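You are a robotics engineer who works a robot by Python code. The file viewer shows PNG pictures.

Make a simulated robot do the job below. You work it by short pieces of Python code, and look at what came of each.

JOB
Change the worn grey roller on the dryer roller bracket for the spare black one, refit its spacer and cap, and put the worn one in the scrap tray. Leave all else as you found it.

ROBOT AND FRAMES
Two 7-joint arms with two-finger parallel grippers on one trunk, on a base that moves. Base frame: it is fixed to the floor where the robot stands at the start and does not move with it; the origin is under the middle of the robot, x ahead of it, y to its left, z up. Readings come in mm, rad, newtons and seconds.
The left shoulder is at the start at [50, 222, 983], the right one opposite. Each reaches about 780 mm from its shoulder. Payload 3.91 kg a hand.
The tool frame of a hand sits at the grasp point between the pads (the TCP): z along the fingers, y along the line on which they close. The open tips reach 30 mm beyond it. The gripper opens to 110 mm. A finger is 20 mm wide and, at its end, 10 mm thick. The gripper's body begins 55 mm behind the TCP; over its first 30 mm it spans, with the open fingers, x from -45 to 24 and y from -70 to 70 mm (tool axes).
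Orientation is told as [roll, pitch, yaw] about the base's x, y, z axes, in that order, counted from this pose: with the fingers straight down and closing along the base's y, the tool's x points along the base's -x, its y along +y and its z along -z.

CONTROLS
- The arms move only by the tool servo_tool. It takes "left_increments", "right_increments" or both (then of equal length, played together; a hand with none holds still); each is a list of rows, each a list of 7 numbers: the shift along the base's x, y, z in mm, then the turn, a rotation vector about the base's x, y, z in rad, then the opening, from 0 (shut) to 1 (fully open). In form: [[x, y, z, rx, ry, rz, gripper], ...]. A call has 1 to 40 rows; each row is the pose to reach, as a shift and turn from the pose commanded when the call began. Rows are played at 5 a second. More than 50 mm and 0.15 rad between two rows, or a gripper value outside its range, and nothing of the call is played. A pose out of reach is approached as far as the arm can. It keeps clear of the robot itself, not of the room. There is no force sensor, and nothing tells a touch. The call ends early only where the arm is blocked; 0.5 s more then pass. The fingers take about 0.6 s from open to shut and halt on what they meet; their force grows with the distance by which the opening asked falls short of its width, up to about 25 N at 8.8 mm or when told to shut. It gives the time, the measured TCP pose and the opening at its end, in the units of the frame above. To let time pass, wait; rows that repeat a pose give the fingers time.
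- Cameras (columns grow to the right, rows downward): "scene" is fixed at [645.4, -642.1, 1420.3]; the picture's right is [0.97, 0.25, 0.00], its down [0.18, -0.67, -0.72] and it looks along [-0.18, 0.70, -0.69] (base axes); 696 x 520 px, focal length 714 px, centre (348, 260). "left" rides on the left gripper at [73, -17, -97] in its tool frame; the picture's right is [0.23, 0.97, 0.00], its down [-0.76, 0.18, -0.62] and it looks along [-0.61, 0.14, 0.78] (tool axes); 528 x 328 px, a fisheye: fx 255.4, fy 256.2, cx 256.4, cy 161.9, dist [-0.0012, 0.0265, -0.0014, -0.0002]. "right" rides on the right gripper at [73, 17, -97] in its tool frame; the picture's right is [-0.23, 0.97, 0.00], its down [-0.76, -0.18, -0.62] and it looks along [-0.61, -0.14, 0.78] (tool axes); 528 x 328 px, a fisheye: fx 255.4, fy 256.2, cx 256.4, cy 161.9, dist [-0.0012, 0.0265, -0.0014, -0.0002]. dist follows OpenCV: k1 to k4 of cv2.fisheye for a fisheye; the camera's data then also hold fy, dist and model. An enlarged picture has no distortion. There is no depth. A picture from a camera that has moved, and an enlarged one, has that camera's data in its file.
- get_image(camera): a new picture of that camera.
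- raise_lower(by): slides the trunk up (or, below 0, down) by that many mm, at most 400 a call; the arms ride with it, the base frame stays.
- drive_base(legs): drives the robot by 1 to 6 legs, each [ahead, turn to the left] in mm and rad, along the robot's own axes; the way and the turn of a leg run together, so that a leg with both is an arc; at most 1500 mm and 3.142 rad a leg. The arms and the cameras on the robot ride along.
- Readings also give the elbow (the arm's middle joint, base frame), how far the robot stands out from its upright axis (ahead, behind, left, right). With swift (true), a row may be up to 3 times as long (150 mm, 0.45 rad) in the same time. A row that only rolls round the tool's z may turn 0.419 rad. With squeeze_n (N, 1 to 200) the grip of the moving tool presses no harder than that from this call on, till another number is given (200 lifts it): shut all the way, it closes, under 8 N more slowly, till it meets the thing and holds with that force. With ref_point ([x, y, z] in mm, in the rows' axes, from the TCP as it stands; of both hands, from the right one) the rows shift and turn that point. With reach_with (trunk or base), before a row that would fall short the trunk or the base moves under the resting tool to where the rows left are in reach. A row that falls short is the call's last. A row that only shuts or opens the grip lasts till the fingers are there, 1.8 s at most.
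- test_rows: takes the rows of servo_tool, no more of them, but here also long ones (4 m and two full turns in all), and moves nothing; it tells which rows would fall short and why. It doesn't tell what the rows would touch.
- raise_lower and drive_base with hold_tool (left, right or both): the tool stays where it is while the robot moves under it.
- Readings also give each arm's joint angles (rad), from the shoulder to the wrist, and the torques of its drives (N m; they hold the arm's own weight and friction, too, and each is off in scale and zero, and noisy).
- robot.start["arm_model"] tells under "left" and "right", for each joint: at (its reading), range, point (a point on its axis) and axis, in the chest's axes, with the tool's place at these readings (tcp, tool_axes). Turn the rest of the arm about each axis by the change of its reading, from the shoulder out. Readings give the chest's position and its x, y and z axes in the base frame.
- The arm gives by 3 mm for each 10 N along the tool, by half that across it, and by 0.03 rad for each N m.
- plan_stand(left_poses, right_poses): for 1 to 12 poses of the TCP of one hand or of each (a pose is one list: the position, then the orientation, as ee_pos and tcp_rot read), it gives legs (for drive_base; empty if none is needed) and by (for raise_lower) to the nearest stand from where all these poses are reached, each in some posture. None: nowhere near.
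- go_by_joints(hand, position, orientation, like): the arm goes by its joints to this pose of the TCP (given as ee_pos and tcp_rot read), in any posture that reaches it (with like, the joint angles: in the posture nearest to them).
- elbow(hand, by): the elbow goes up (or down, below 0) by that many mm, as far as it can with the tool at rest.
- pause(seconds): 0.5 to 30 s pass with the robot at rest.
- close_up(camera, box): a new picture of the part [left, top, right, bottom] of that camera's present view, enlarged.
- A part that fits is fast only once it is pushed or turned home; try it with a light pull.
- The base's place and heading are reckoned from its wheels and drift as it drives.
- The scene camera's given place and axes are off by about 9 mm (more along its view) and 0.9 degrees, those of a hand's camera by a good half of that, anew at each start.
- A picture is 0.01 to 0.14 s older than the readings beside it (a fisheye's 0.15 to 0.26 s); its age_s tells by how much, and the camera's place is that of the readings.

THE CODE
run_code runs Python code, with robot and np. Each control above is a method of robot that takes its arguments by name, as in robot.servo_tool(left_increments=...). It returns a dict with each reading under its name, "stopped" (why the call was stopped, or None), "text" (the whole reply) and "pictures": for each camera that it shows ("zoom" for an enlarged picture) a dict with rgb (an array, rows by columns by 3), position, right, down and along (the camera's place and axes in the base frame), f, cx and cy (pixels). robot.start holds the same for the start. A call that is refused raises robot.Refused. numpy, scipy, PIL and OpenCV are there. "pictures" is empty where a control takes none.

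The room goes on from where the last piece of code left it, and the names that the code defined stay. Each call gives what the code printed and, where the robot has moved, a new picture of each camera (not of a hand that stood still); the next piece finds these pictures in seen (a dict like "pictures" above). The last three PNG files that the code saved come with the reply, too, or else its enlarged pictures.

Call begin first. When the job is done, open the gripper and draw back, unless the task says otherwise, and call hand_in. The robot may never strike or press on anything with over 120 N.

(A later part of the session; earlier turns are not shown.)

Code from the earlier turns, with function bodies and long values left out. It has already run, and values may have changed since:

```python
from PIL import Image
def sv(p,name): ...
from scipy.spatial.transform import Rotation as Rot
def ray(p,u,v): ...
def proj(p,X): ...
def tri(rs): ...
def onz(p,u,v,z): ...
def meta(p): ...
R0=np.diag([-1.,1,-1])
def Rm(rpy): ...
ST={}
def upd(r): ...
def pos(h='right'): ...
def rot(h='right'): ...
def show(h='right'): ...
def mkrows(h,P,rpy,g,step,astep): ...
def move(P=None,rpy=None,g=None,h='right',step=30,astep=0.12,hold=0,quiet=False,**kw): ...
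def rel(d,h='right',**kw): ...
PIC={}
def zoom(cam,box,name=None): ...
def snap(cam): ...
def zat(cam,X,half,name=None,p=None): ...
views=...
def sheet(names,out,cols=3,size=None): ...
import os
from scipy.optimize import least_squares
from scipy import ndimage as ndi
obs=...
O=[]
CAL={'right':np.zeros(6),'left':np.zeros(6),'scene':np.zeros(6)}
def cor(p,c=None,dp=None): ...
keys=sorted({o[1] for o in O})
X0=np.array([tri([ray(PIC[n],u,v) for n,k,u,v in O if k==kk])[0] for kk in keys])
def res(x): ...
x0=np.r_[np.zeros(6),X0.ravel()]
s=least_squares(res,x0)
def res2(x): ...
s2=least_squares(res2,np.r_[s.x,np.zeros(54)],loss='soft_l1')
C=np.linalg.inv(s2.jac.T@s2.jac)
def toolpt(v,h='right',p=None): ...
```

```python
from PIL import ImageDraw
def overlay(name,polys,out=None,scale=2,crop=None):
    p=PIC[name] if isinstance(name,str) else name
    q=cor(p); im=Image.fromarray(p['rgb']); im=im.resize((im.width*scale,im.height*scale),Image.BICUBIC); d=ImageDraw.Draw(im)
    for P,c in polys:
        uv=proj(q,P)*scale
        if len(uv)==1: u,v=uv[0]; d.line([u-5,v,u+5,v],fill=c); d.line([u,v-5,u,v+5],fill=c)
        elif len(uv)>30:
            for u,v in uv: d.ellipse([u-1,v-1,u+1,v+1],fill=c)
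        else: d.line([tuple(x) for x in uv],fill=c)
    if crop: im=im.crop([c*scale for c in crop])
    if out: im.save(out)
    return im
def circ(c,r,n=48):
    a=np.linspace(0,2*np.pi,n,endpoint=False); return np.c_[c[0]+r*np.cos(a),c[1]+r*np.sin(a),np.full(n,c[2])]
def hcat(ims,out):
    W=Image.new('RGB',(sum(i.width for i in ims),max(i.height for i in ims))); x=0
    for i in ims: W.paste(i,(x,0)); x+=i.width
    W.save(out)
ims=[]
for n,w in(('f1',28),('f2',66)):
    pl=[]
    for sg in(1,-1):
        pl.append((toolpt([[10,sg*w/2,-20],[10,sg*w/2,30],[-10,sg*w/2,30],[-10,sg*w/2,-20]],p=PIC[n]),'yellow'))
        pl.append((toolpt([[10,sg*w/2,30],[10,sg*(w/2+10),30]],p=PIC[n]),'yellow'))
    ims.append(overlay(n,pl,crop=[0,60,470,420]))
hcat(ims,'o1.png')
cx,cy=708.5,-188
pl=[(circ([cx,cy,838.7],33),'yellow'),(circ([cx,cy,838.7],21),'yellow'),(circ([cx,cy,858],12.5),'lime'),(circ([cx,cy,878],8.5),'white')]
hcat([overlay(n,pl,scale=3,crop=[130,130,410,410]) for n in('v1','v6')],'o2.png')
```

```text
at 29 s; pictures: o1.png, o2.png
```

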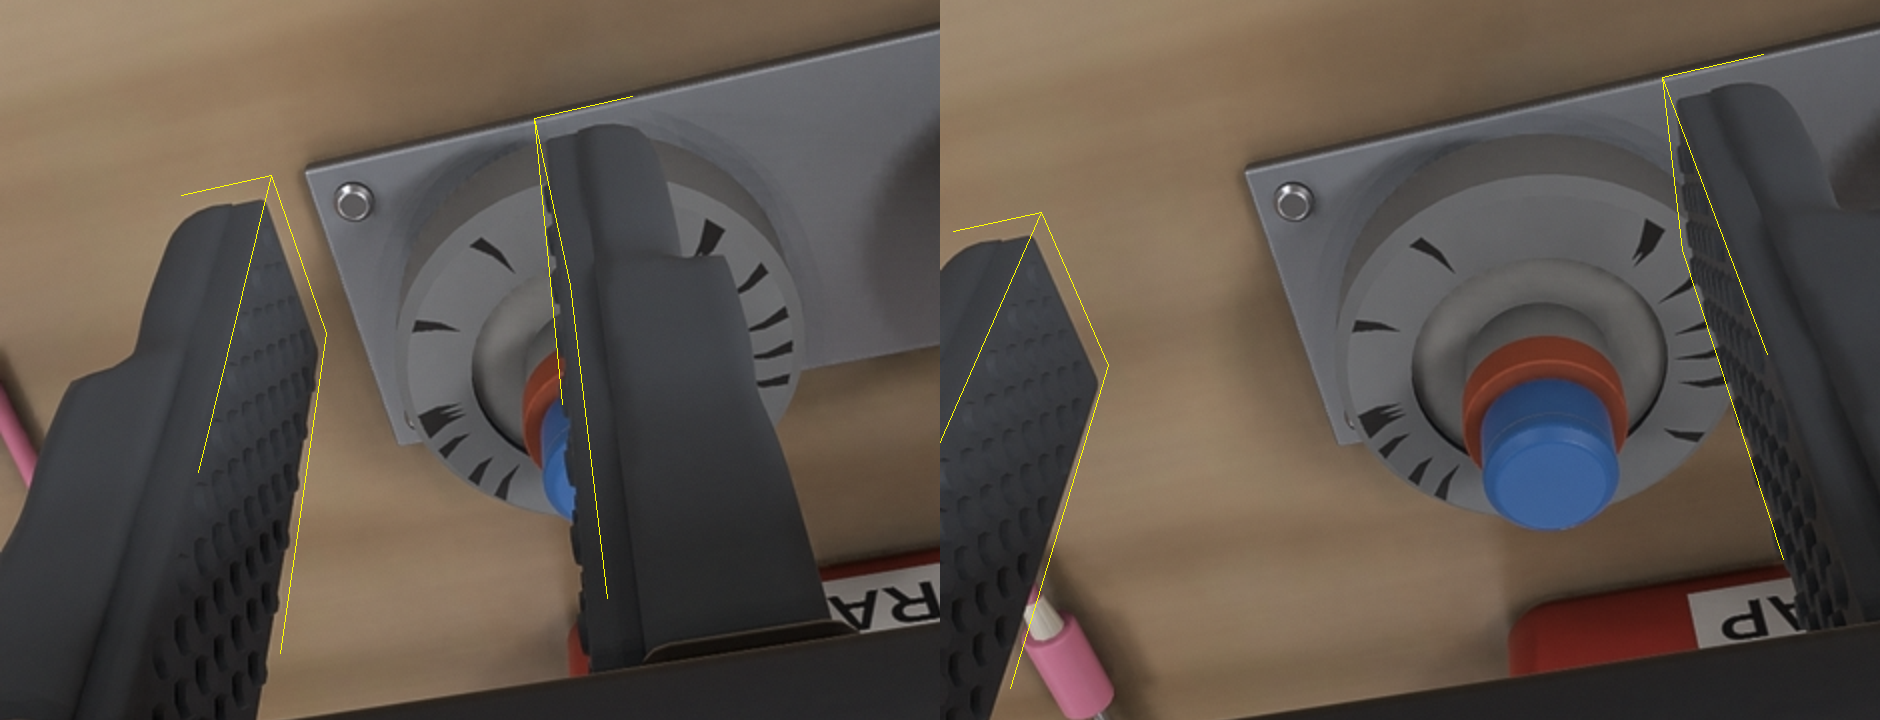

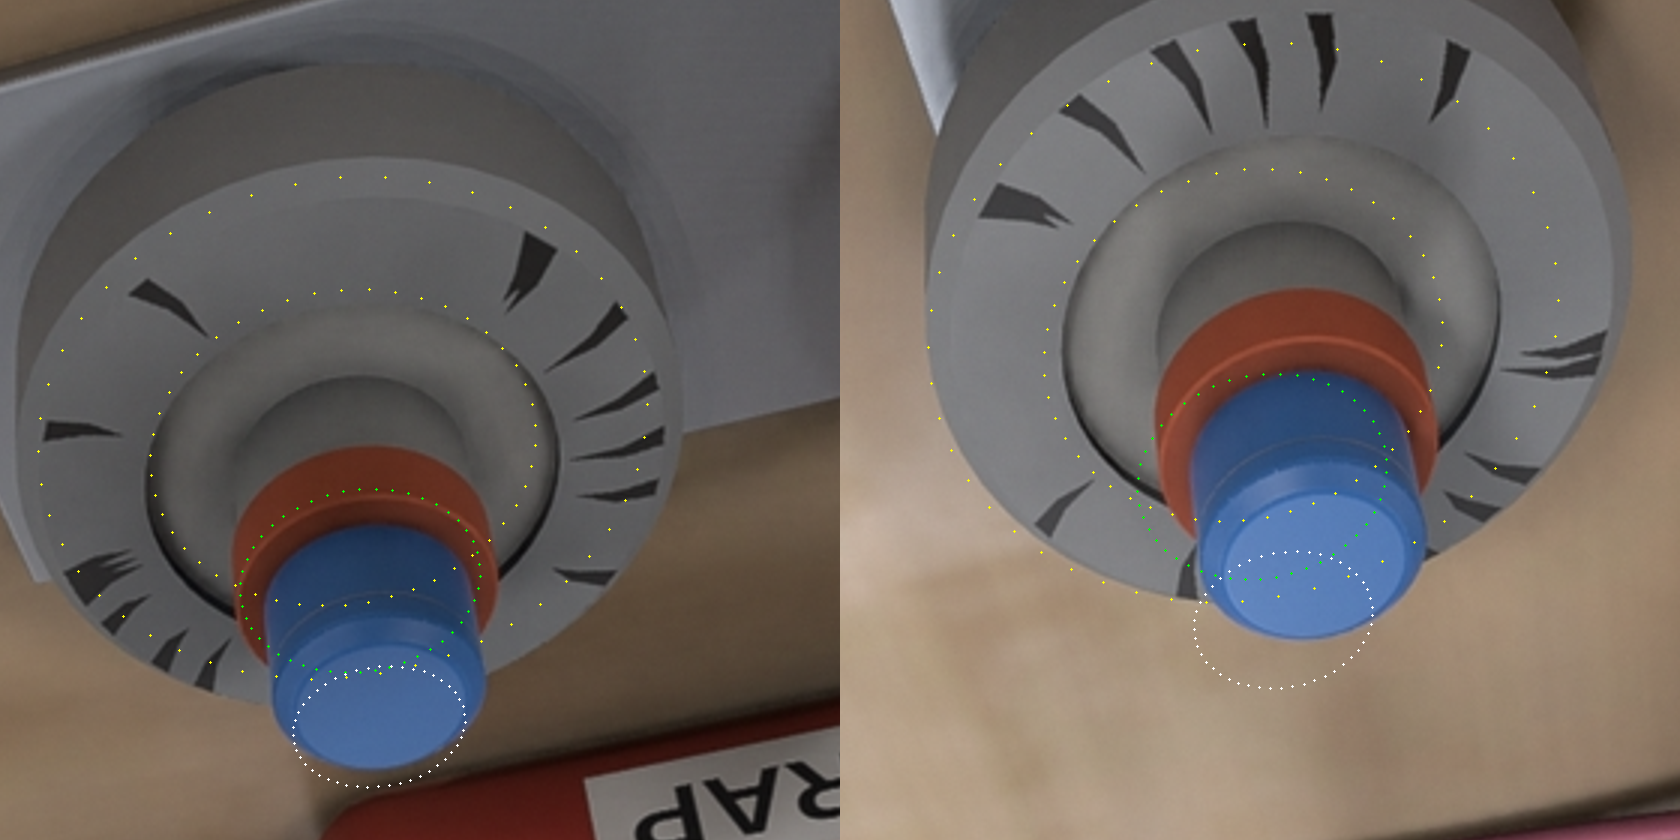

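```python
def fitcirc(data,x0,fix=None):
    # data: list of (pic, pts); fix: dict idx->val
    fix=fix or {}; fr=[i for i in range(4) if i not in fix]
    RS=[]
    for p,pts in data:
        q=cor(PIC[p] if isinstance(p,str) else p)
        for u,v in pts: RS.append(ray(q,u,v))
    Oo=np.array([r[0] for r in RS]); Dd=np.array([r[1] for r in RS])
    def full(y):
        x=np.array(x0,float)
        for i in fix: x[i]=fix[i]
        x[fr]=y; return x
    def f(y):
        x=full(y); P=Oo+Dd*((x[2]-Oo[:,2])/Dd[:,2])[:,None]
        return np.hypot(P[:,0]-x[0],P[:,1]-x[1])-x[3]
    s=least_squares(f,np.array(x0,float)[fr],loss='soft_l1',f_scale=0.3)
    return full(s.x),float(np.sqrt(np.mean(s.fun**2)))
def edges(p,x,win=4,n=60,thr=4,arc=None):
    p=PIC[p] if isinstance(p,str) else p
    q=cor(p); im=ndi.gaussian_filter(p['rgb'].astype(float),(0.8,0.8,0))
    a=proj(q,circ(x,x[3],n)); b=proj(q,circ(x,x[3]+0.1,n)); t=np.roll(a,-1,0)-np.roll(a,1,0); N=np.c_[t[:,1],-t[:,0]]; N/=np.linalg.norm(N,axis=1)[:,None]
    W=circ(x,x[3],n)-np.array(x[:3]); c=q['position'][:2]-x[:2]; cosang=(W[:,:2]@c)/np.linalg.norm(c)/x[3]
    out=[]; ts=np.arange(-win,win+.01,.25)
    for i in range(n):
        if arc is not None and not(arc[0]<=cosang[i]<=arc[1]): continue
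        pts=a[i]+ts[:,None]*N[i]
        if pts.min()<2 or pts[:,0].max()>im.shape[1]-2 or pts[:,1].max()>im.shape[0]-2: continue
        pr=np.stack([ndi.map_coordinates(im[...,k],[pts[:,1]-.5,pts[:,0]-.5],order=1) for k in range(3)],1)
        g=np.linalg.norm(np.gradient(pr,axis=0),axis=1)*4; g=ndi.gaussian_filter1d(g,1.5); j=np.argmax(g)
        if g[j]>thr and 0<j<len(ts)-1: out.append(pts[j])
    return out
def c3(pts,ox=0): return [((u-ox)/3+130,v/3+130) for u,v in pts]
F={}
F['captop']=fitcirc([('v1',c3([(293,718),(380,646),(466,697),(370,767),(330,657),(440,660)])),('v6',c3([(1225,575),(1320,491),(1404,552),(1305,637),(1260,509),(1380,510)],840))],[708,-186,875,8])
F['tyre_in']=fitcirc([('v1',c3([(145,480),(360,305),(559,460),(230,617),(502,582)])),('v6',c3([(1062,350),(1285,135),(1501,310),(1160,508),(1442,450)],840))],[708,-186,839,21])
F['redtop']=fitcirc([('v1',c3([(370,497),(243,595),(494,570),(290,527),(450,516)])),('v6',c3([(1305,338),(1165,450),(1433,440),(1220,365),(1385,365)],840))],[708,-186,858,12])
F['redbot']=fitcirc([('v1',c3([(365,446),(233,550),(280,474),(450,468),(492,530)])),('v6',c3([(1300,288),(1156,410),(1205,320),(1385,315),(1432,395)],840))],[708,-186,850,12])
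F['capbot']=fitcirc([('v1',c3([(372,524),(266,605),(305,545),(440,543),(472,590)])),('v6',c3([(1302,371),(1191,460),(1230,396),(1370,395),(1411,460)],840))],[708,-186,858,10])
F['hubbot']=fitcirc([('v1',c3([(360,376),(237,470),(280,400),(435,400),(467,455)])),('v6',c3([(1288,221),(1158,335),(1200,252),(1370,252),(1408,310)],840))],[708,-186,838,12])
F['tyre_out']=fitcirc([('v1',c3([(370,157),(22,430),(130,232),(580,225),(680,420),(560,640)])),('v6',c3([(930,300),(1000,95),(1550,60),(1614,260),(1100,575),(1520,500)],840))],[708,-186,836,35])
F['tyre_bot']=fitcirc([('v1',c3([(350,62),(130,140),(560,130),(30,300)])),('v6',c3([(965,60),(1575,30),(1625,170),(935,150)],840))],[708,-186,820,35])
for k,v in F.items(): print(k,v)
V=[f'v{i}' for i in range(9)]
for k,arc in(('tyre_in',(-0.6,1)),('redbot',(0.2,1)),('capbot',(0.2,1)),('captop',(-0.2,1))):
    x=F[k][0]
    for it in range(3): x,e=fitcirc([(n,edges(n,x,win=4,arc=arc,thr=2)) for n in V if not(n=='v2' and k!='tyre_in')],x)
    print('auto',k,x,e)
```

```text
captop (array([ 712.18, -188.8 ,  871.61,    8.81]), 0.22038702579113847)
tyre_in (array([ 712.44, -188.55,  838.86,   23.09]), 0.18798762750125908)
redtop (array([ 712.36, -188.38,  856.13,   13.45]), 0.22677552116632713)
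redbot (array([ 712.49, -188.59,  848.97,   14.1 ]), 0.18996604095099542)
capbot (array([ 712.25, -188.59,  857.23,   11.01]), 0.26891153499216836)
hubbot (array([ 712.59, -188.63,  836.43,   12.99]), 0.24342447773763817)
tyre_out (array([ 712.49, -188.74,  836.15,   37.  ]), 0.8551926962694858)
tyre_bot (array([ 713.13, -188.63,  819.67,   37.36]), 0.6819101729194913)
auto tyre_in [ 712.7  -188.54  838.73   23.04] 0.39504791244395543
auto redbot [ 712.59 -188.51  848.51   13.71] 0.34344860105716785
auto capbot [ 712.53 -188.56  856.85   10.76] 0.35319384033986345
auto captop [ 712.11 -188.47  872.51    9.03] 0.38153578086632817
at 29 s; pictures: none, as the robot has not moved
```

```python
AX=np.array([712.5,-188.6]); YAW=-1.717; OR=[0,0,YAW]
move([AX[0],AX[1],945],OR,g=0.4,hold=1)
move([AX[0],AX[1],912],OR,g=0.4,step=15,hold=2)
z=zat('right',[*AX,865],60,'h1')
z=zat('scene',[*AX,870],58,'s1')
def totool(X,p,h='right'):
    P,o=p['tcp'][h]; return (Rm(o)@R0).T@(np.array(X)-P)
for k,x0,arc in(('tyre_in',[*AX,838.7,23.05],(-0.3,1)),('redbot',[*AX,848.6,13.8],(0.2,1)),('capbot',[*AX,856.9,10.8],(0.2,1))):
    x=np.array(x0)
    for it in range(3): x,e=fitcirc([('h1',edges('h1',x,win=7,arc=arc,thr=2))],x,fix={2:x0[2],3:x0[3]})
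    print(k,x,e,totool(x[:3],PIC['h1']))
```

```text
right t 31.6 pos [ 713.9 -188.3  944.7] rot [-0.002, 0.003, -1.72] open 44.2 cmd [ 712.5 -188.6  945. ] tq [12.64, -0.45, 5.75, 1.48, 0.04, 0.14, -0.03] stop None
right t 32.7 pos [ 712.6 -188.6  912.2] rot [-0.002, 0.001, -1.719] open 44.2 cmd [ 712.5 -188.6  912. ] tq [12.8, 0.29, 5.53, 1.74, 0.06, 0.14, -0.03] stop None
tyre_in [ 711.72 -189.13  838.7    23.05] 0.0412205834959971 [-0.73 -0.65 73.5 ]
redbot [ 711.61 -189.    848.6    13.8 ] 0.09591654781634687 [-0.61 -0.79 63.6 ]
capbot [ 711.49 -189.    856.9    10.8 ] 0.07532100715402691 [-0.62 -0.93 55.3 ]
at 33 s; pictures: scene, right, h1.png, s1.png
```

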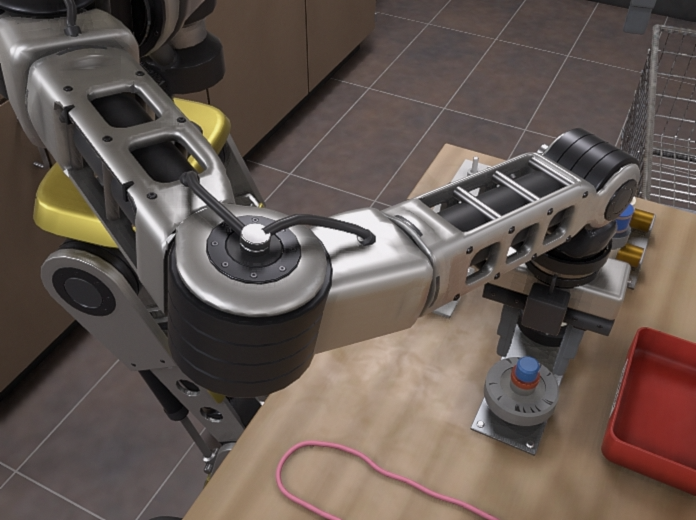

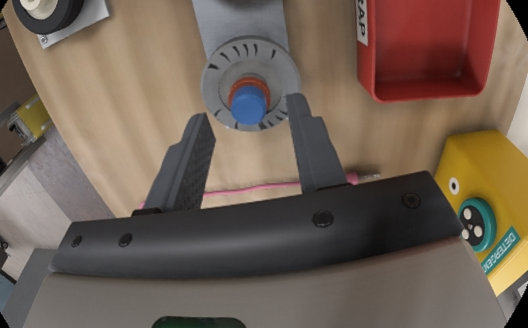

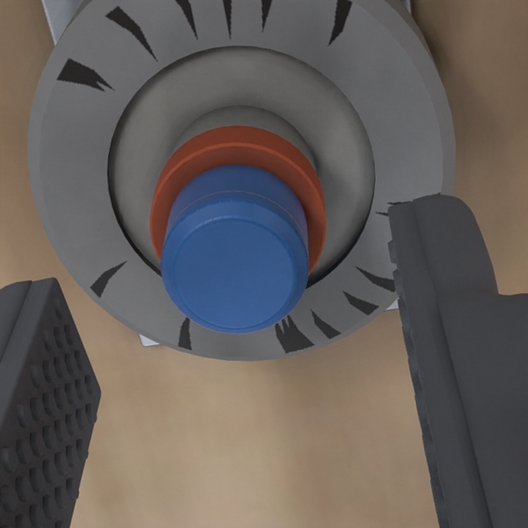

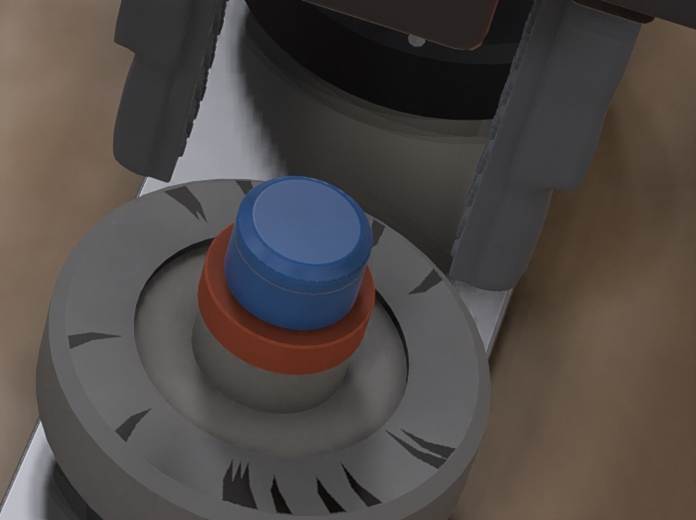

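```python
PT={k:X for k,X in zip(keys,s2.x[6:6+3*len(keys)].reshape(-1,3))}
sh=np.array([-0.8,-0.45,0])
ob=[(PIC['s1'],np.array([711.6,-189,872]),(307,220)),(PIC['s1'],PT['A']+sh,(90,339)),(PIC['s1'],PT['I']+sh,(131,426)),(PIC['s1'],PT['B']+sh,(187,199)),(PIC['s1'],PT['H']+sh,(428,281))]
def rs(c): return np.r_[np.concatenate([(proj(cor(p,c),X)[0]-uv)/2 for p,X,uv in ob]),c[:3]/[5,5,8],c[3:]/0.009]
s3=least_squares(rs,np.zeros(6)); print(s3.x*[1,1,1,1e3,1e3,1e3],s3.fun)
CAL['scene']=s3.x
X,e=tri([ray(cor(PIC['s1']),167,181),ray(cor(PIC['h1']),101,393)]); print(X,e,totool(X,PIC['h1']))
pl=[]
for sg in(1,-1): pl.append((toolpt([[10,sg*22,-20],[10,sg*22,30],[-10,sg*22,30],[-10,sg*22,-20]],p=PIC['h1']),'yellow'))
pl+=[(circ([711.6,-189,872],8.9),'white'),(circ([711.6,-189,856.9],10.8),'white'),(circ([711.6,-189,856.9],13.8),'lime'),(circ([711.6,-189,848.6],13.8),'lime'),(circ([711.6,-189,838.7],23.05),'lime')]
overlay('s1',pl,'o1.png');overlay('h1',pl,'o2.png')
```

```text
[ -1.29  -0.98 -15.55  -7.05   3.67  -4.69] [-0.18 -0.9  -1.03 -0.4   0.43  0.75 -0.16  0.6   0.92 -0.03 -0.26 -0.2
 -1.94 -0.78  0.41 -0.52]
[ 687.81 -195.06  881.69] [0.21864968911598628, 0.21864968911603827] [-10.08 -23.5   30.55]
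at 33 s; pictures: o1.png, o2.png
```

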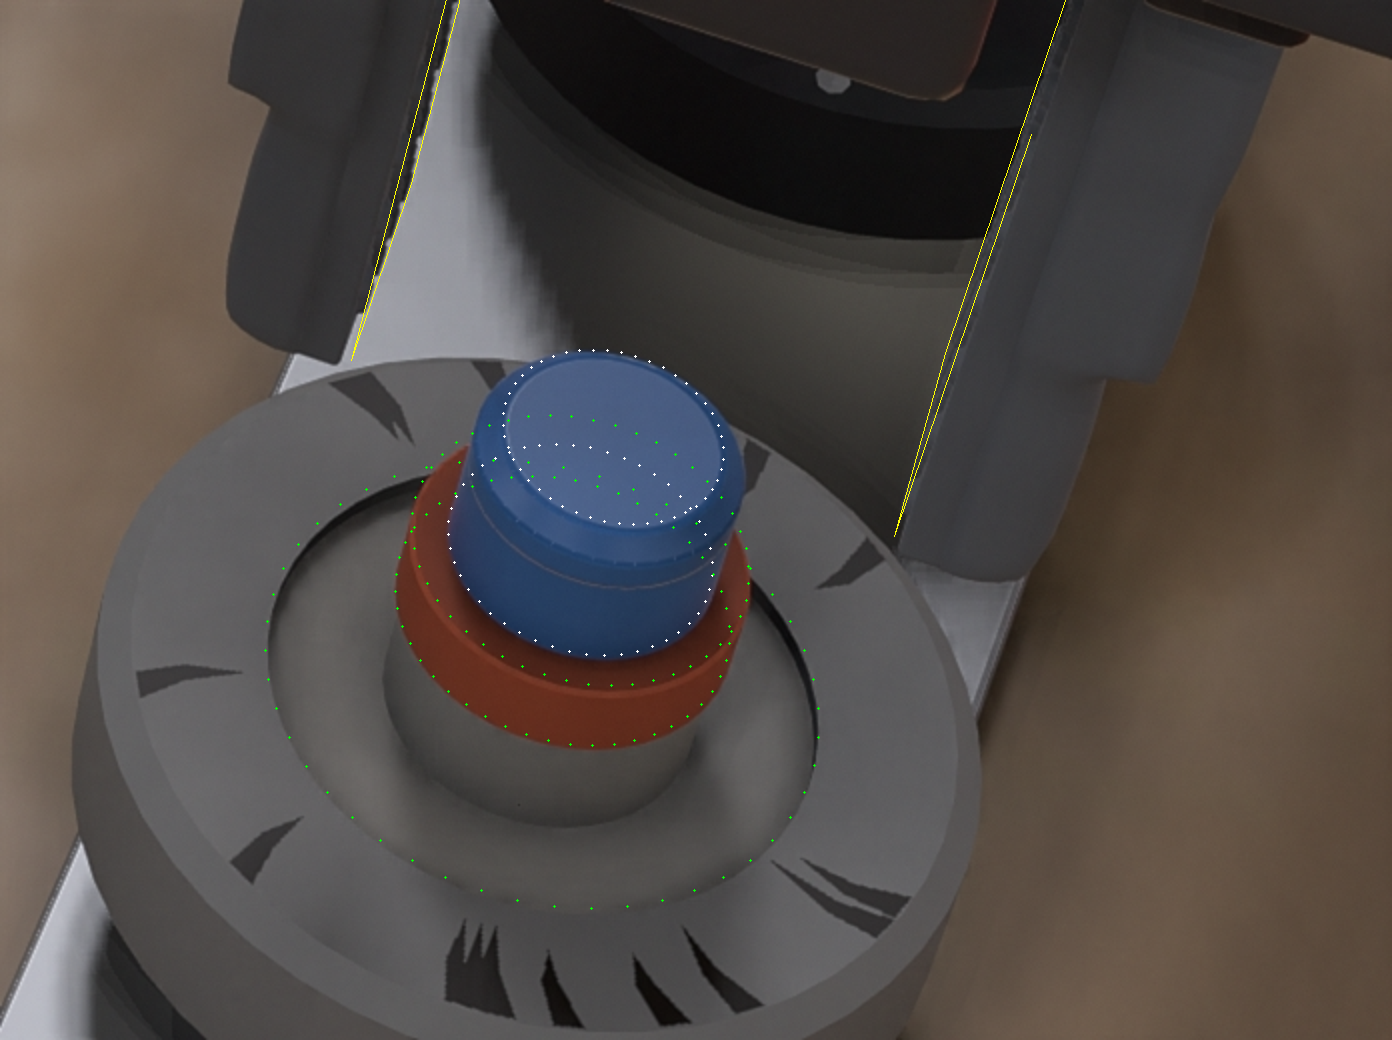

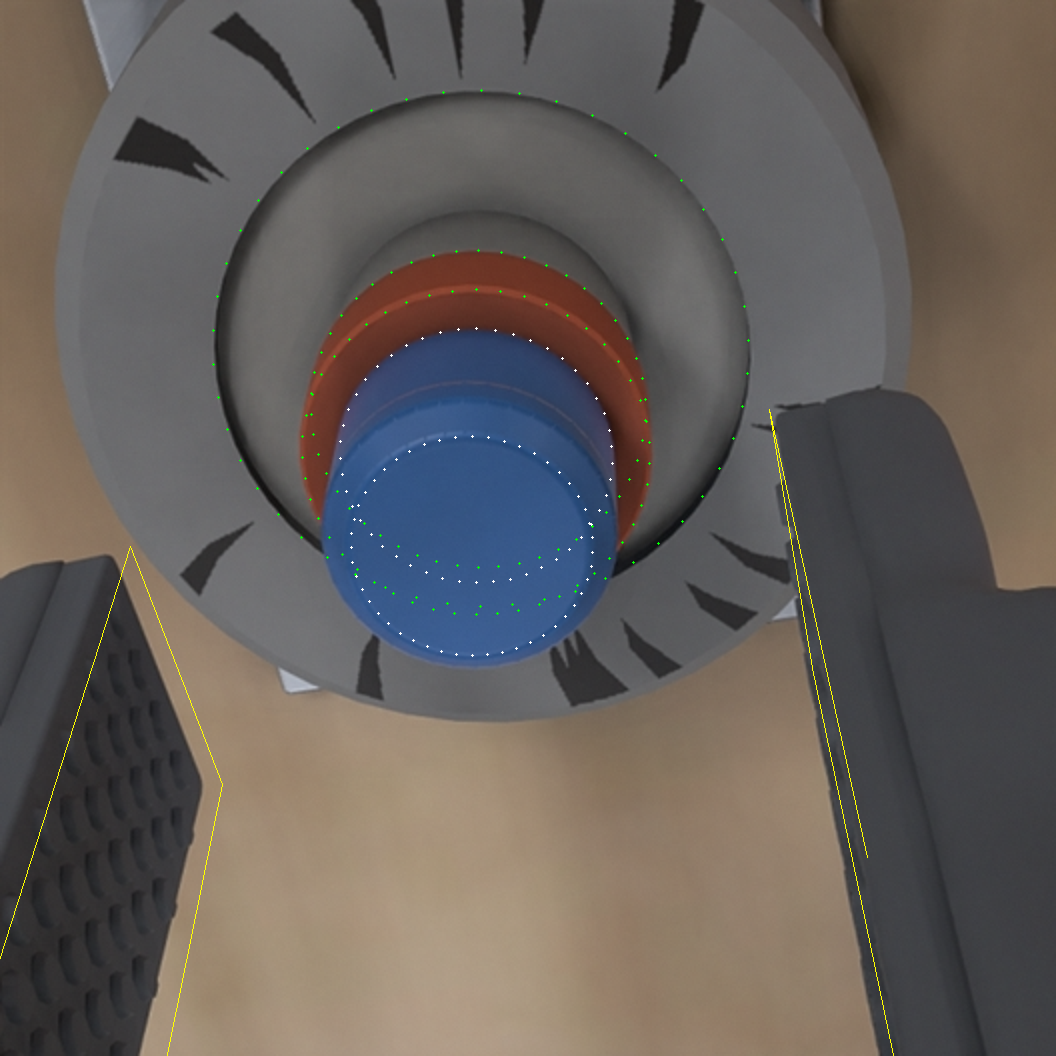

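```python
for n in V+['f0','f1','f2','h1']:
    p=PIC[n]; print(n,totool(p['position'],p), (Rm(p['tcp']['right'][1])@R0).T@p['along']*1000)
move([712.2,-189.0,889.5],OR,step=8,hold=2)
z=zat('scene',[*AX,870],58,'s1')
r=move(g=0.0,hold=3,squeeze_n=25)
z=zat('right',[*AX,865],60,'h2')
z=zat('scene',[*AX,870],58,'s2')
```

```text
v0 [ 72.2   18.61 -98.93] [-606.18 -141.04  782.73]
v1 [ 73.61  18.42 -97.76] [-605.01 -144.53  783.05]
v2 [ 73.04  17.17 -99.08] [-607.47 -142.48  781.49]
v3 [ 74.11  15.24 -97.3 ] [-605.27 -141.97  783.19]
v4 [ 73.82  18.86 -99.04] [-604.77 -142.11  783.58]
v5 [ 73.11  17.2  -97.13] [-605.95 -142.12  782.69]
v6 [ 73.81  17.29 -98.23] [-607.82 -140.3   781.58]
v7 [ 74.    19.69 -96.84] [-605.93 -140.66  782.97]
v8 [ 72.61  17.57 -97.68] [-607.96 -137.87  781.94]
f0 [ 72.11  17.68 -99.76] [-607.11 -140.79  782.12]
f1 [ 72.11  17.68 -99.76] [-607.01 -140.81  782.12]
f2 [ 72.11  17.68 -99.76] [-607.11 -140.79  782.12]
h1 [ 73.14  17.01 -97.46] [-606.8  -139.09  782.57]
right t 33.8 pos [ 710.2 -190.1  889.6] rot [-0.002, 0.001, -1.719] open 44.2 cmd [ 712.2 -189.   889.5] tq [12.74, 0.15, 5.7, 1.9, 0.07, 0.17, -0.05] stop None
right t 35.0 pos [ 712.6 -189.3  889. ] rot [0.0, 0.001, -1.719] open 21.2 cmd [ 712.2 -189.   889.5] tq [12.04, -0.18, 5.11, 2.24, 0.49, 0.41, -0.01] stop None
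at 35 s; pictures: scene, right, s1.png, h2.png, s2.png
```

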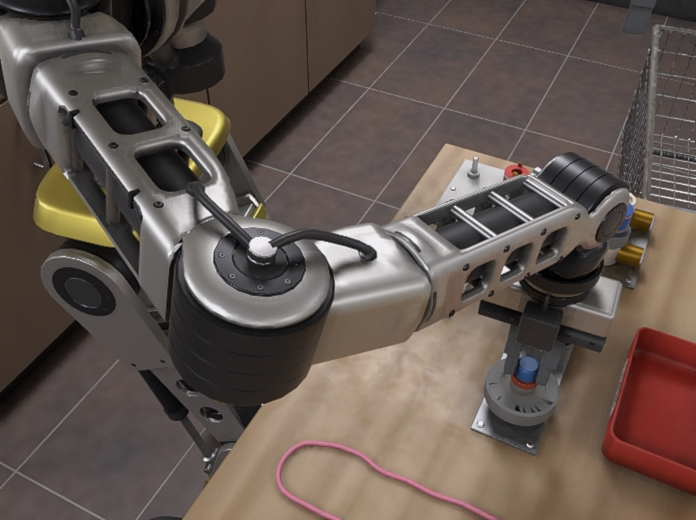

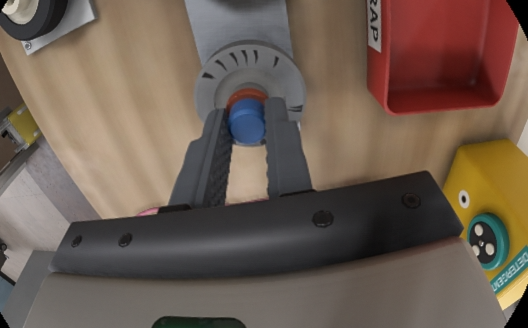

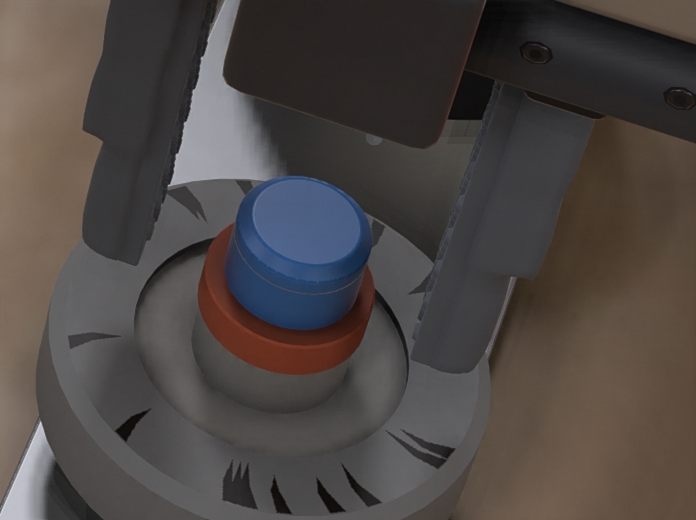

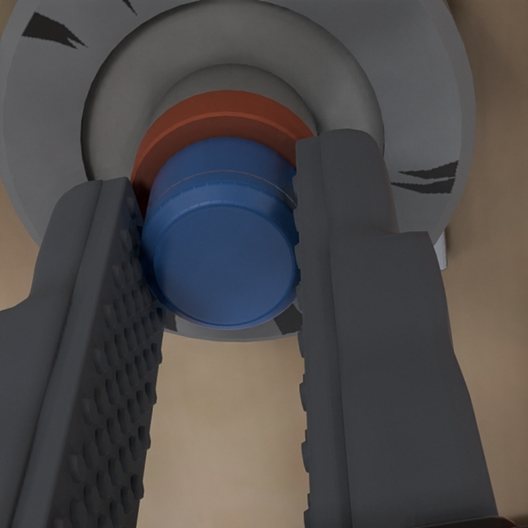

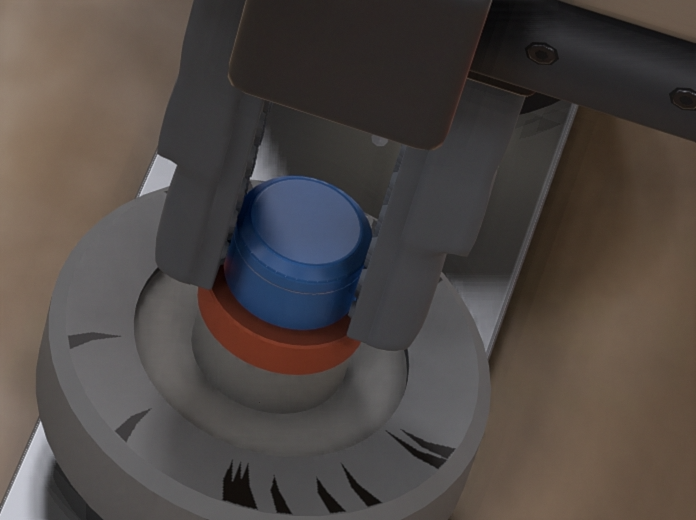

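```python
SB=[462,325,590,421]
ims=[]
for dz in (2.5,2.5):
    rel([0,0,dz],hold=2)
    ims.append(Image.fromarray(zoom('scene',SB)['rgb']))
hcat(ims,'o1.png')
```

```text
right t 35.7 pos [ 712.7 -189.3  889. ] rot [-0.004, 0.001, -1.719] open 21.2 cmd [ 712.2 -189.   892. ] tq [14.14, -0.12, 6.77, 2.1, 0.12, 0.35, -0.1] stop None
right t 36.8 pos [ 711.2 -190.1  896.7] rot [0.0, 0.001, -1.719] open 21.2 cmd [ 712.2 -189.   894.5] tq [12.49, -0.43, 5.37, 2.32, 0.34, 0.2, -0.04] stop None
at 37 s; pictures: scene, right, o1.png
```

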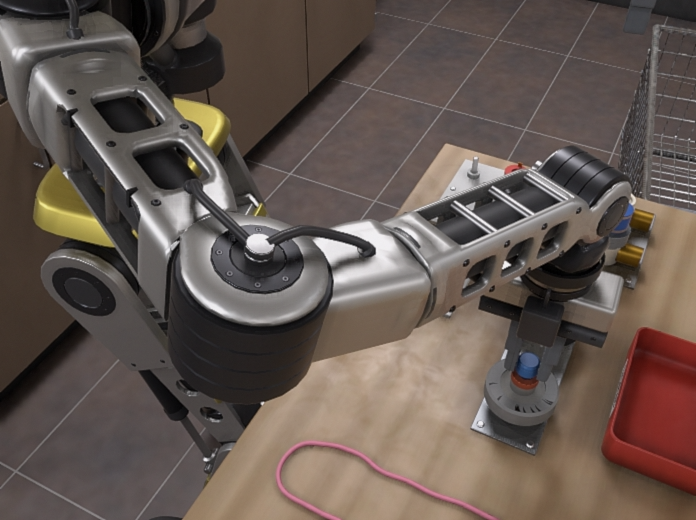

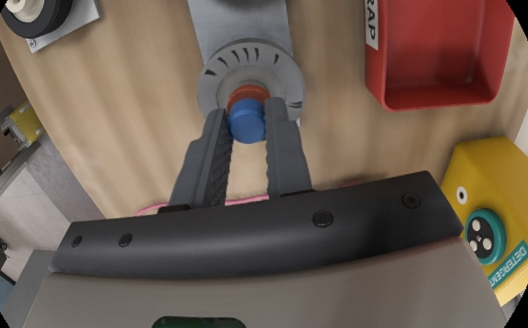

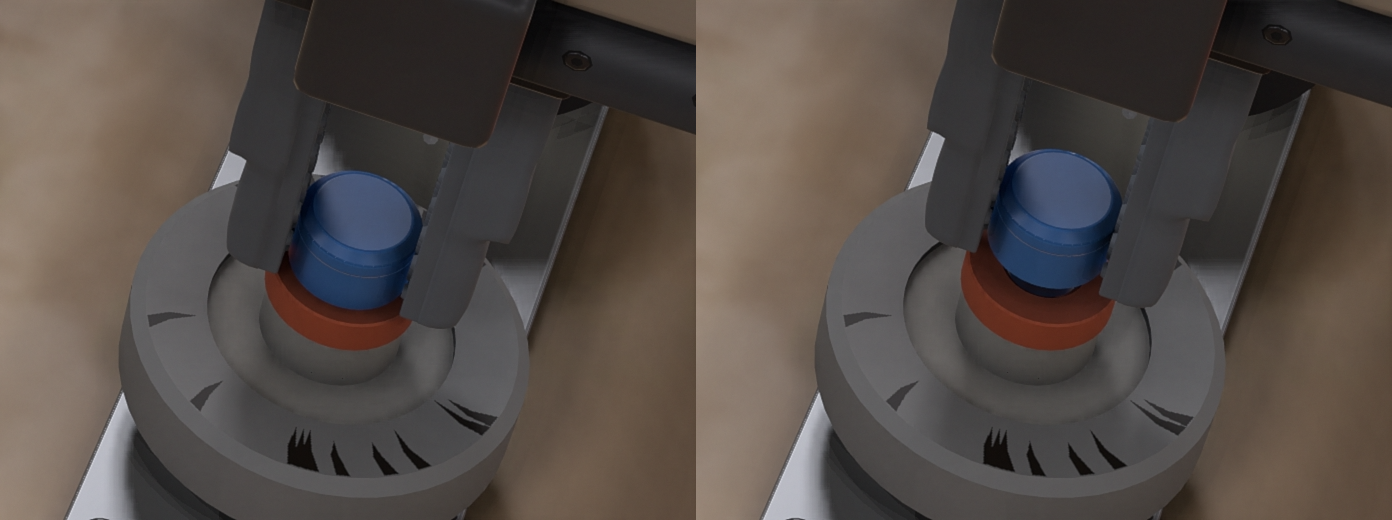

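```python
rel([0,0,12],step=4,hold=1)
zoom('scene',[462,305,590,401],'s1')
rel([0,0,25],step=10,hold=2)
zoom('scene',[462,305,590,401],'s2')
HB=[186,50,316,180]
zoom('right',HB,'capin')
```

```text
right t 37.8 pos [ 710.6 -190.2  907.5] rot [-0.002, 0.001, -1.719] open 21.2 cmd [ 712.2 -189.   906.5] tq [13.11, 0.1, 6.07, 1.87, 0.11, 0.18, -0.01] stop None
right t 38.9 pos [ 711.  -187.9  932.8] rot [-0.002, 0.001, -1.719] open 21.2 cmd [ 712.2 -189.   931.5] tq [12.71, -0.43, 5.59, 1.36, 0.14, 0.08, -0.1] stop None
at 39 s; pictures: scene, right, s1.png, s2.png, capin.png
```

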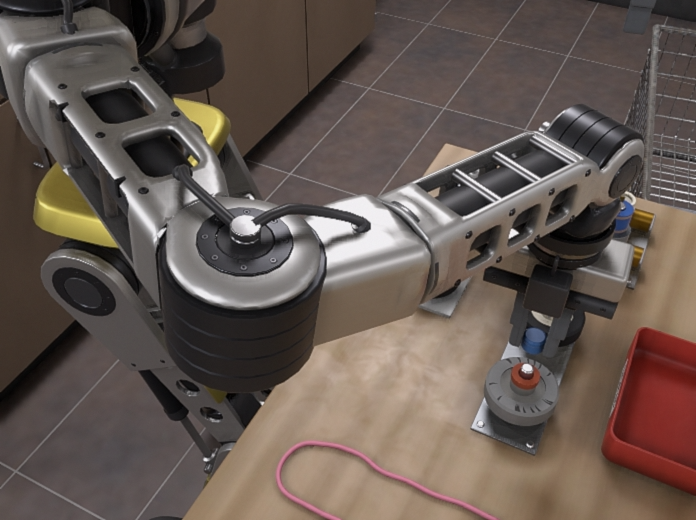

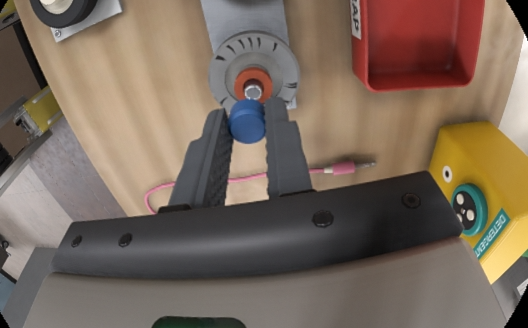

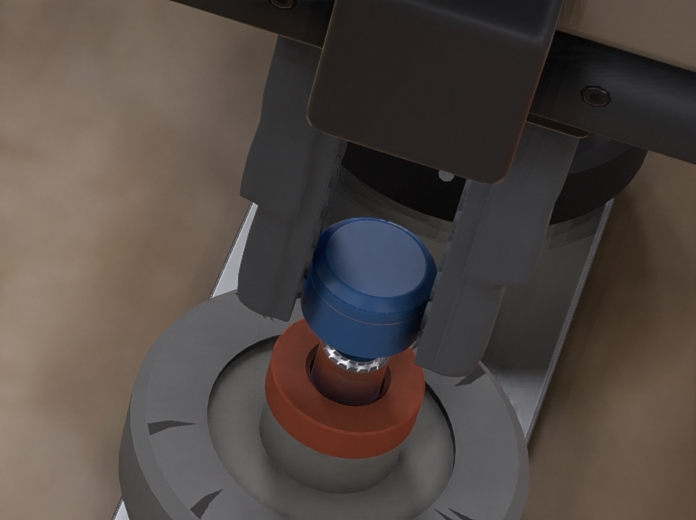

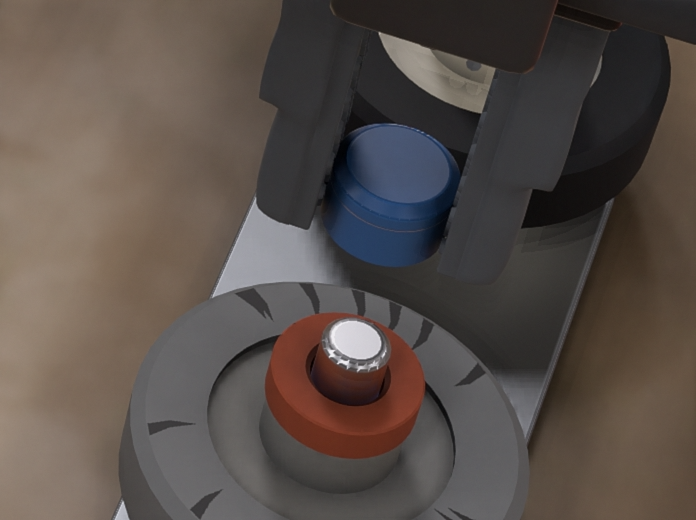

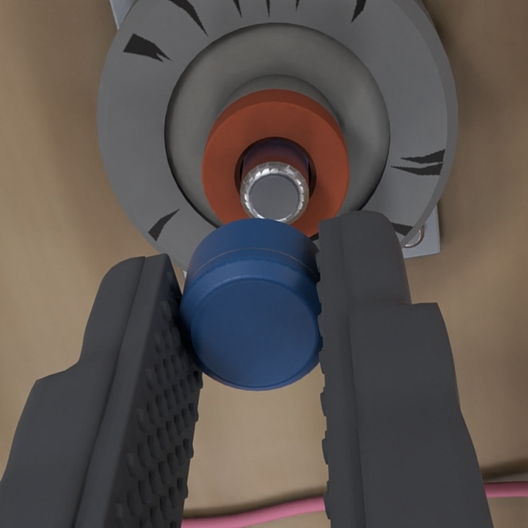

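```python
CAPXY=np.array([610.,-145.])
move([*CAPXY,931.5],OR,step=25)
move([*CAPXY,845],OR,step=20,hold=2)
zat('scene',[*CAPXY,810],58,'s1')
# plate edge for table height
z=zat('scene',[728,-236,801],45,'s2')
zoom('right',HB,'h1')
```

```text
right t 40.4 pos [ 606.9 -146.6  930.5] rot [-0.002, -0.001, -1.719] open 21.2 cmd [ 610.  -145.   931.5] tq [10.37, -0.76, 5.34, 1.72, 0.14, 0.12, -0.03] stop None
right t 42.1 pos [ 609.3 -146.4  846. ] rot [-0.002, 0.001, -1.719] open 21.2 cmd [ 610. -145.  845.] tq [11.14, 0.49, 5.08, 2.96, 0.14, 0.22, -0.04] stop None
at 42 s; pictures: scene, right, s1.png, s2.png, h1.png
```

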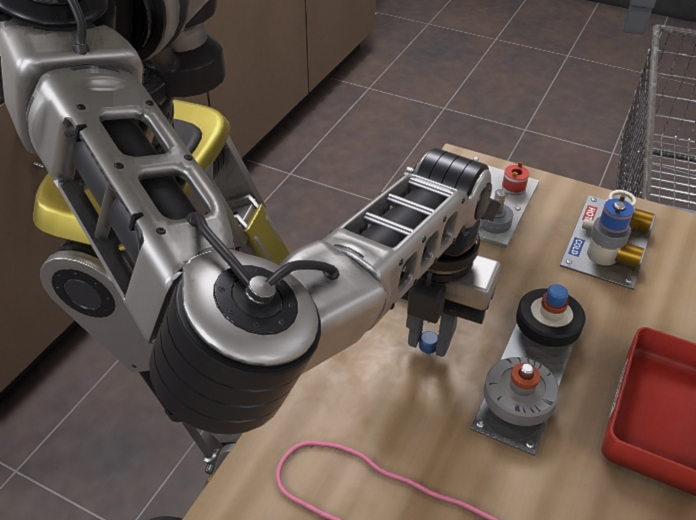

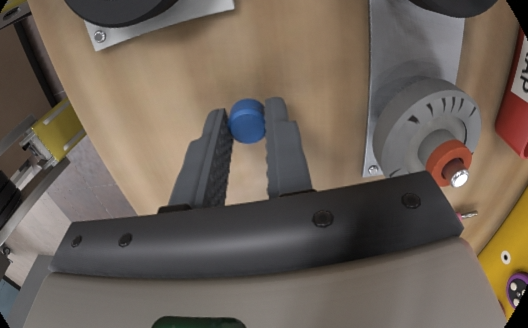

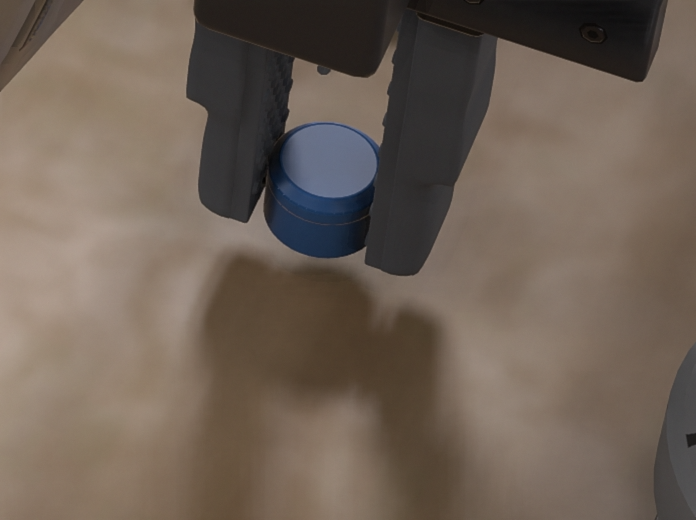

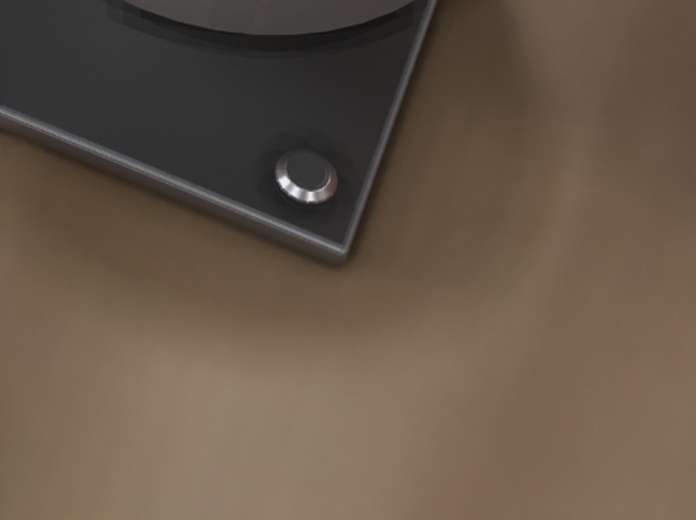

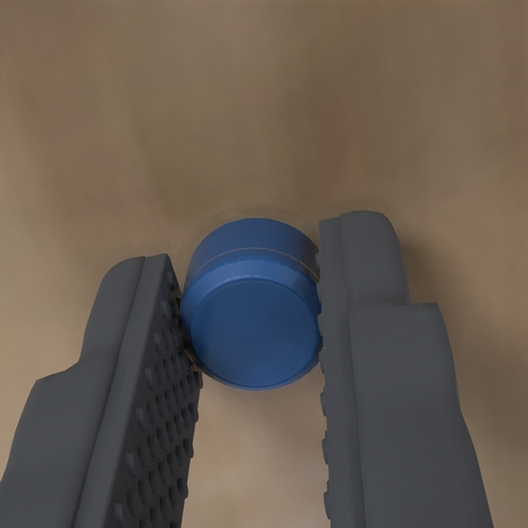

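```python
def bluec(p):
    a=p['rgb'].astype(float); m=(a[...,2]>a[...,0]*1.35)&(a[...,2]>40)
    L,n=ndi.label(m); k=np.argmax(ndi.sum(m,L,range(1,n+1)))+1; c=ndi.center_of_mass(L==k); return np.array([c[1],c[0]])
TB=[375,310,491,397]
for zc in (835,833,831.5,830,828.5):
    move([*CAPXY,zc],OR,step=6,hold=1)
    p=zoom('scene',TB); print('   blue',bluec(p))
sv(p,'s1.png')
```

```text
right t 42.8 pos [ 609.6 -146.7  835.5] rot [-0.002, 0.001, -1.719] open 21.2 cmd [ 610. -145.  835.] tq [10.01, -0.15, 4.6, 2.37, -0.03, 0.04, 0.0] stop None
   blue [306.93 243.37]
right t 43.3 pos [ 608.3 -144.4  833.1] rot [-0.002, 0.001, -1.719] open 21.2 cmd [ 610. -145.  833.] tq [10.39, -0.18, 4.57, 2.23, -0.01, 0.12, 0.01] stop None
   blue [306.13 248.19]
right t 43.8 pos [ 609.8 -145.8  832.7] rot [-0.002, 0.001, -1.719] open 21.2 cmd [ 610.  -145.   831.5] tq [10.37, 0.13, 4.79, 2.87, -0.01, 0.09, -0.08] stop None
   blue [305.55 253.53]
right t 44.4 pos [ 610.3 -144.8  832.3] rot [-0.002, 0.001, -1.719] open 21.2 cmd [ 610. -145.  830.] tq [9.7, 0.4, 3.87, 2.34, -0.1, -0.1, -0.02] stop None
   blue [309.02 252.81]
right t 44.9 pos [ 610.3 -144.8  832.3] rot [-0.002, 0.001, -1.719] open 21.2 cmd [ 610.  -145.   828.5] tq [8.85, -0.3, 3.75, 2.21, -0.13, -0.21, -0.05] stop None
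   blue [308.87 252.98]
at 45 s; pictures: scene, right, s1.png
```

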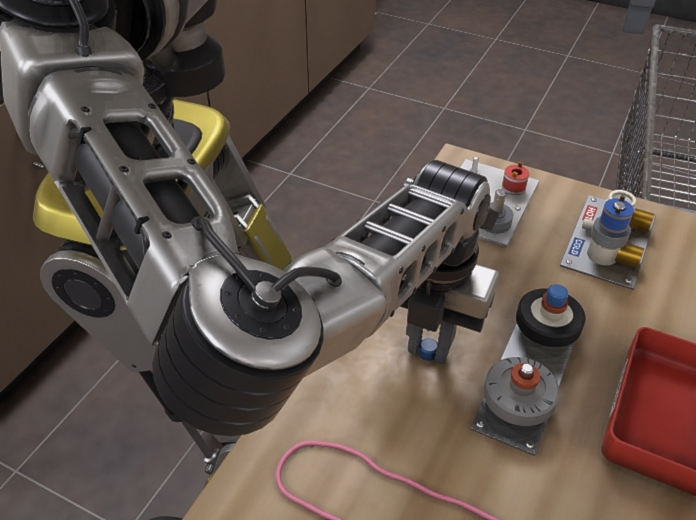

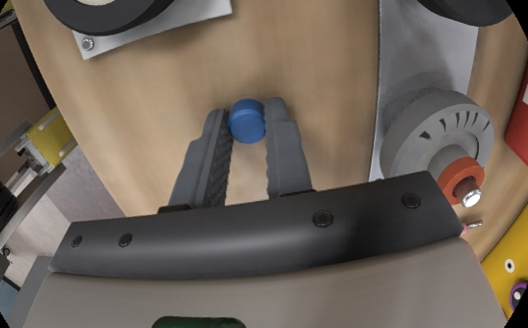

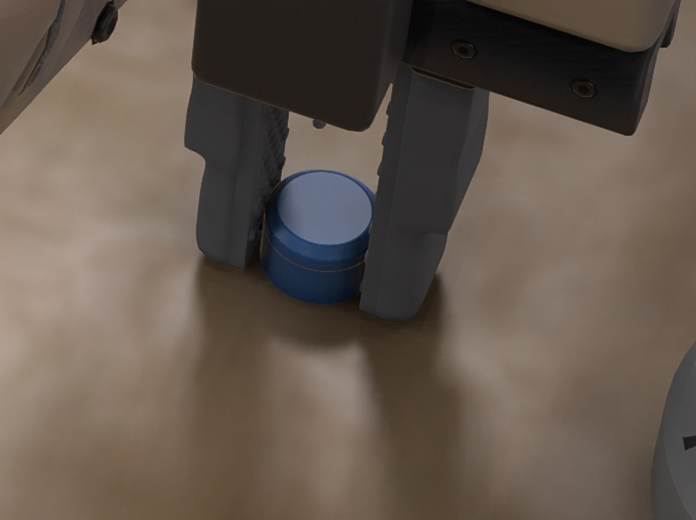

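```python
move([*CAPXY,831.3],OR,hold=1)
move(g=0.27,hold=2)
move(g=0.42,hold=1)
move([*CAPXY,860],OR,step=10,hold=2)
zoom('right',HB,'cap_tbl')
zoom('scene',TB,'s1')
move([*CAPXY,925],OR,step=25)
move([712.2,-189.0,925],OR,step=25)
move([712.2,-189.0,905],OR,step=10,hold=2)
zoom('right',HB,'h1')
def loc(name,x0,arc=None,win=7,thr=2,free=False,it=4):
    x=np.array(x0,float); p=PIC[name]
    for i in range(it): 
        E=edges(name,x,win=win if i<it-1 else 3,arc=arc,thr=thr)
        x,e=fitcirc([(name,E)],x,fix={2:x0[2]} if free else {2:x0[2],3:x0[3]})
    print(name,x,'rms %.2f n %d'%(e,len(E)),'cam-rel',camrel(x[:3],p)); return x
def camrel(X,p):
    # point in tool axes, using only the camera's own pose (nominal mount)
    A=np.c_[p['right'],p['down'],p['along']]
    return CT+MT@(A.T@(np.array(X)-p['position']))
p=PIC['h1']
MT=np.mean([(Rm(PIC[n]['tcp']['right'][1])@R0).T@np.c_[PIC[n]['right'],PIC[n]['down'],PIC[n]['along']] for n in V+['h1','h2','f0','capin']],0)
u_,s_,v_=np.linalg.svd(MT); MT=u_@v_
CT=np.mean([totool(PIC[n]['position'],PIC[n]) for n in V+['h1','h2','f0','capin']],0); print(CT)
loc('h1',[*AX,838.7,23.05],(-0.3,1),win=10); loc('h1',[*AX,848.6,13.8],(0.2,1),win=10)
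loc('h2',[*AX,838.7,23.05],(-0.3,1),win=10); loc('h2',[*AX,856.9,10.8],(0.4,1),win=10)
```

```text
right t 45.4 pos [ 610.3 -144.8  832.3] rot [-0.002, 0.001, -1.719] open 21.2 cmd [ 610.  -145.   831.3] tq [10.18, 0.17, 4.38, 2.54, -0.07, -0.06, -0.04] stop None
right t 46.4 pos [ 610.2 -144.9  832.4] rot [-0.002, 0.001, -1.719] open 30.2 cmd [ 610.  -145.   831.3] tq [10.82, 0.21, 4.72, 2.61, 0.05, 0.17, -0.06] stop None
right t 47.2 pos [ 610.2 -144.9  832.5] rot [-0.002, 0.001, -1.719] open 45.9 cmd [ 610.  -145.   831.3] tq [10.84, 0.12, 4.8, 2.61, 0.09, 0.11, -0.04] stop None
right t 48.3 pos [ 607.7 -144.9  860.2] rot [-0.002, 0.001, -1.719] open 45.9 cmd [ 610. -145.  860.] tq [10.65, -0.11, 4.59, 2.1, 0.12, 0.16, -0.04] stop None
right t 49.4 pos [ 610.2 -145.1  925.3] rot [-0.002, 0.001, -1.719] open 45.9 cmd [ 610. -145.  925.] tq [11.14, -0.2, 5.16, 1.46, 0.18, 0.19, -0.08] stop None
right t 50.7 pos [ 710.3 -189.3  923.9] rot [-0.002, 0.003, -1.716] open 45.9 cmd [ 712.2 -189.   925. ] tq [13.27, -0.77, 5.42, 1.1, 0.03, 0.16, -0.07] stop None
right t 51.6 pos [ 711.2 -190.3  904.7] rot [-0.002, 0.002, -1.717] open 45.9 cmd [ 712.2 -189.   905. ] tq [12.68, 0.4, 5.55, 1.94, 0.08, 0.17, 0.01] stop None
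[ 73.39  17.48 -97.96]
h1 [ 711.66 -189.85  838.7    23.05] rms 0.04 n 36 cam-rel [-0.25  1.32 65.32]
h1 [ 711.52 -189.69  848.6    13.8 ] rms 0.08 n 26 cam-rel [-0.12  1.16 55.42]
h2 [ 711.45 -187.83  838.7    23.05] rms 0.04 n 27 cam-rel [ 0.6  -0.23 50.81]
h2 [ 711.19 -187.83  856.9    10.8 ] rms 0.05 n 19 cam-rel [ 0.61 -0.52 32.61]
at 52 s; pictures: scene, right, cap_tbl.png, s1.png, h1.png
```

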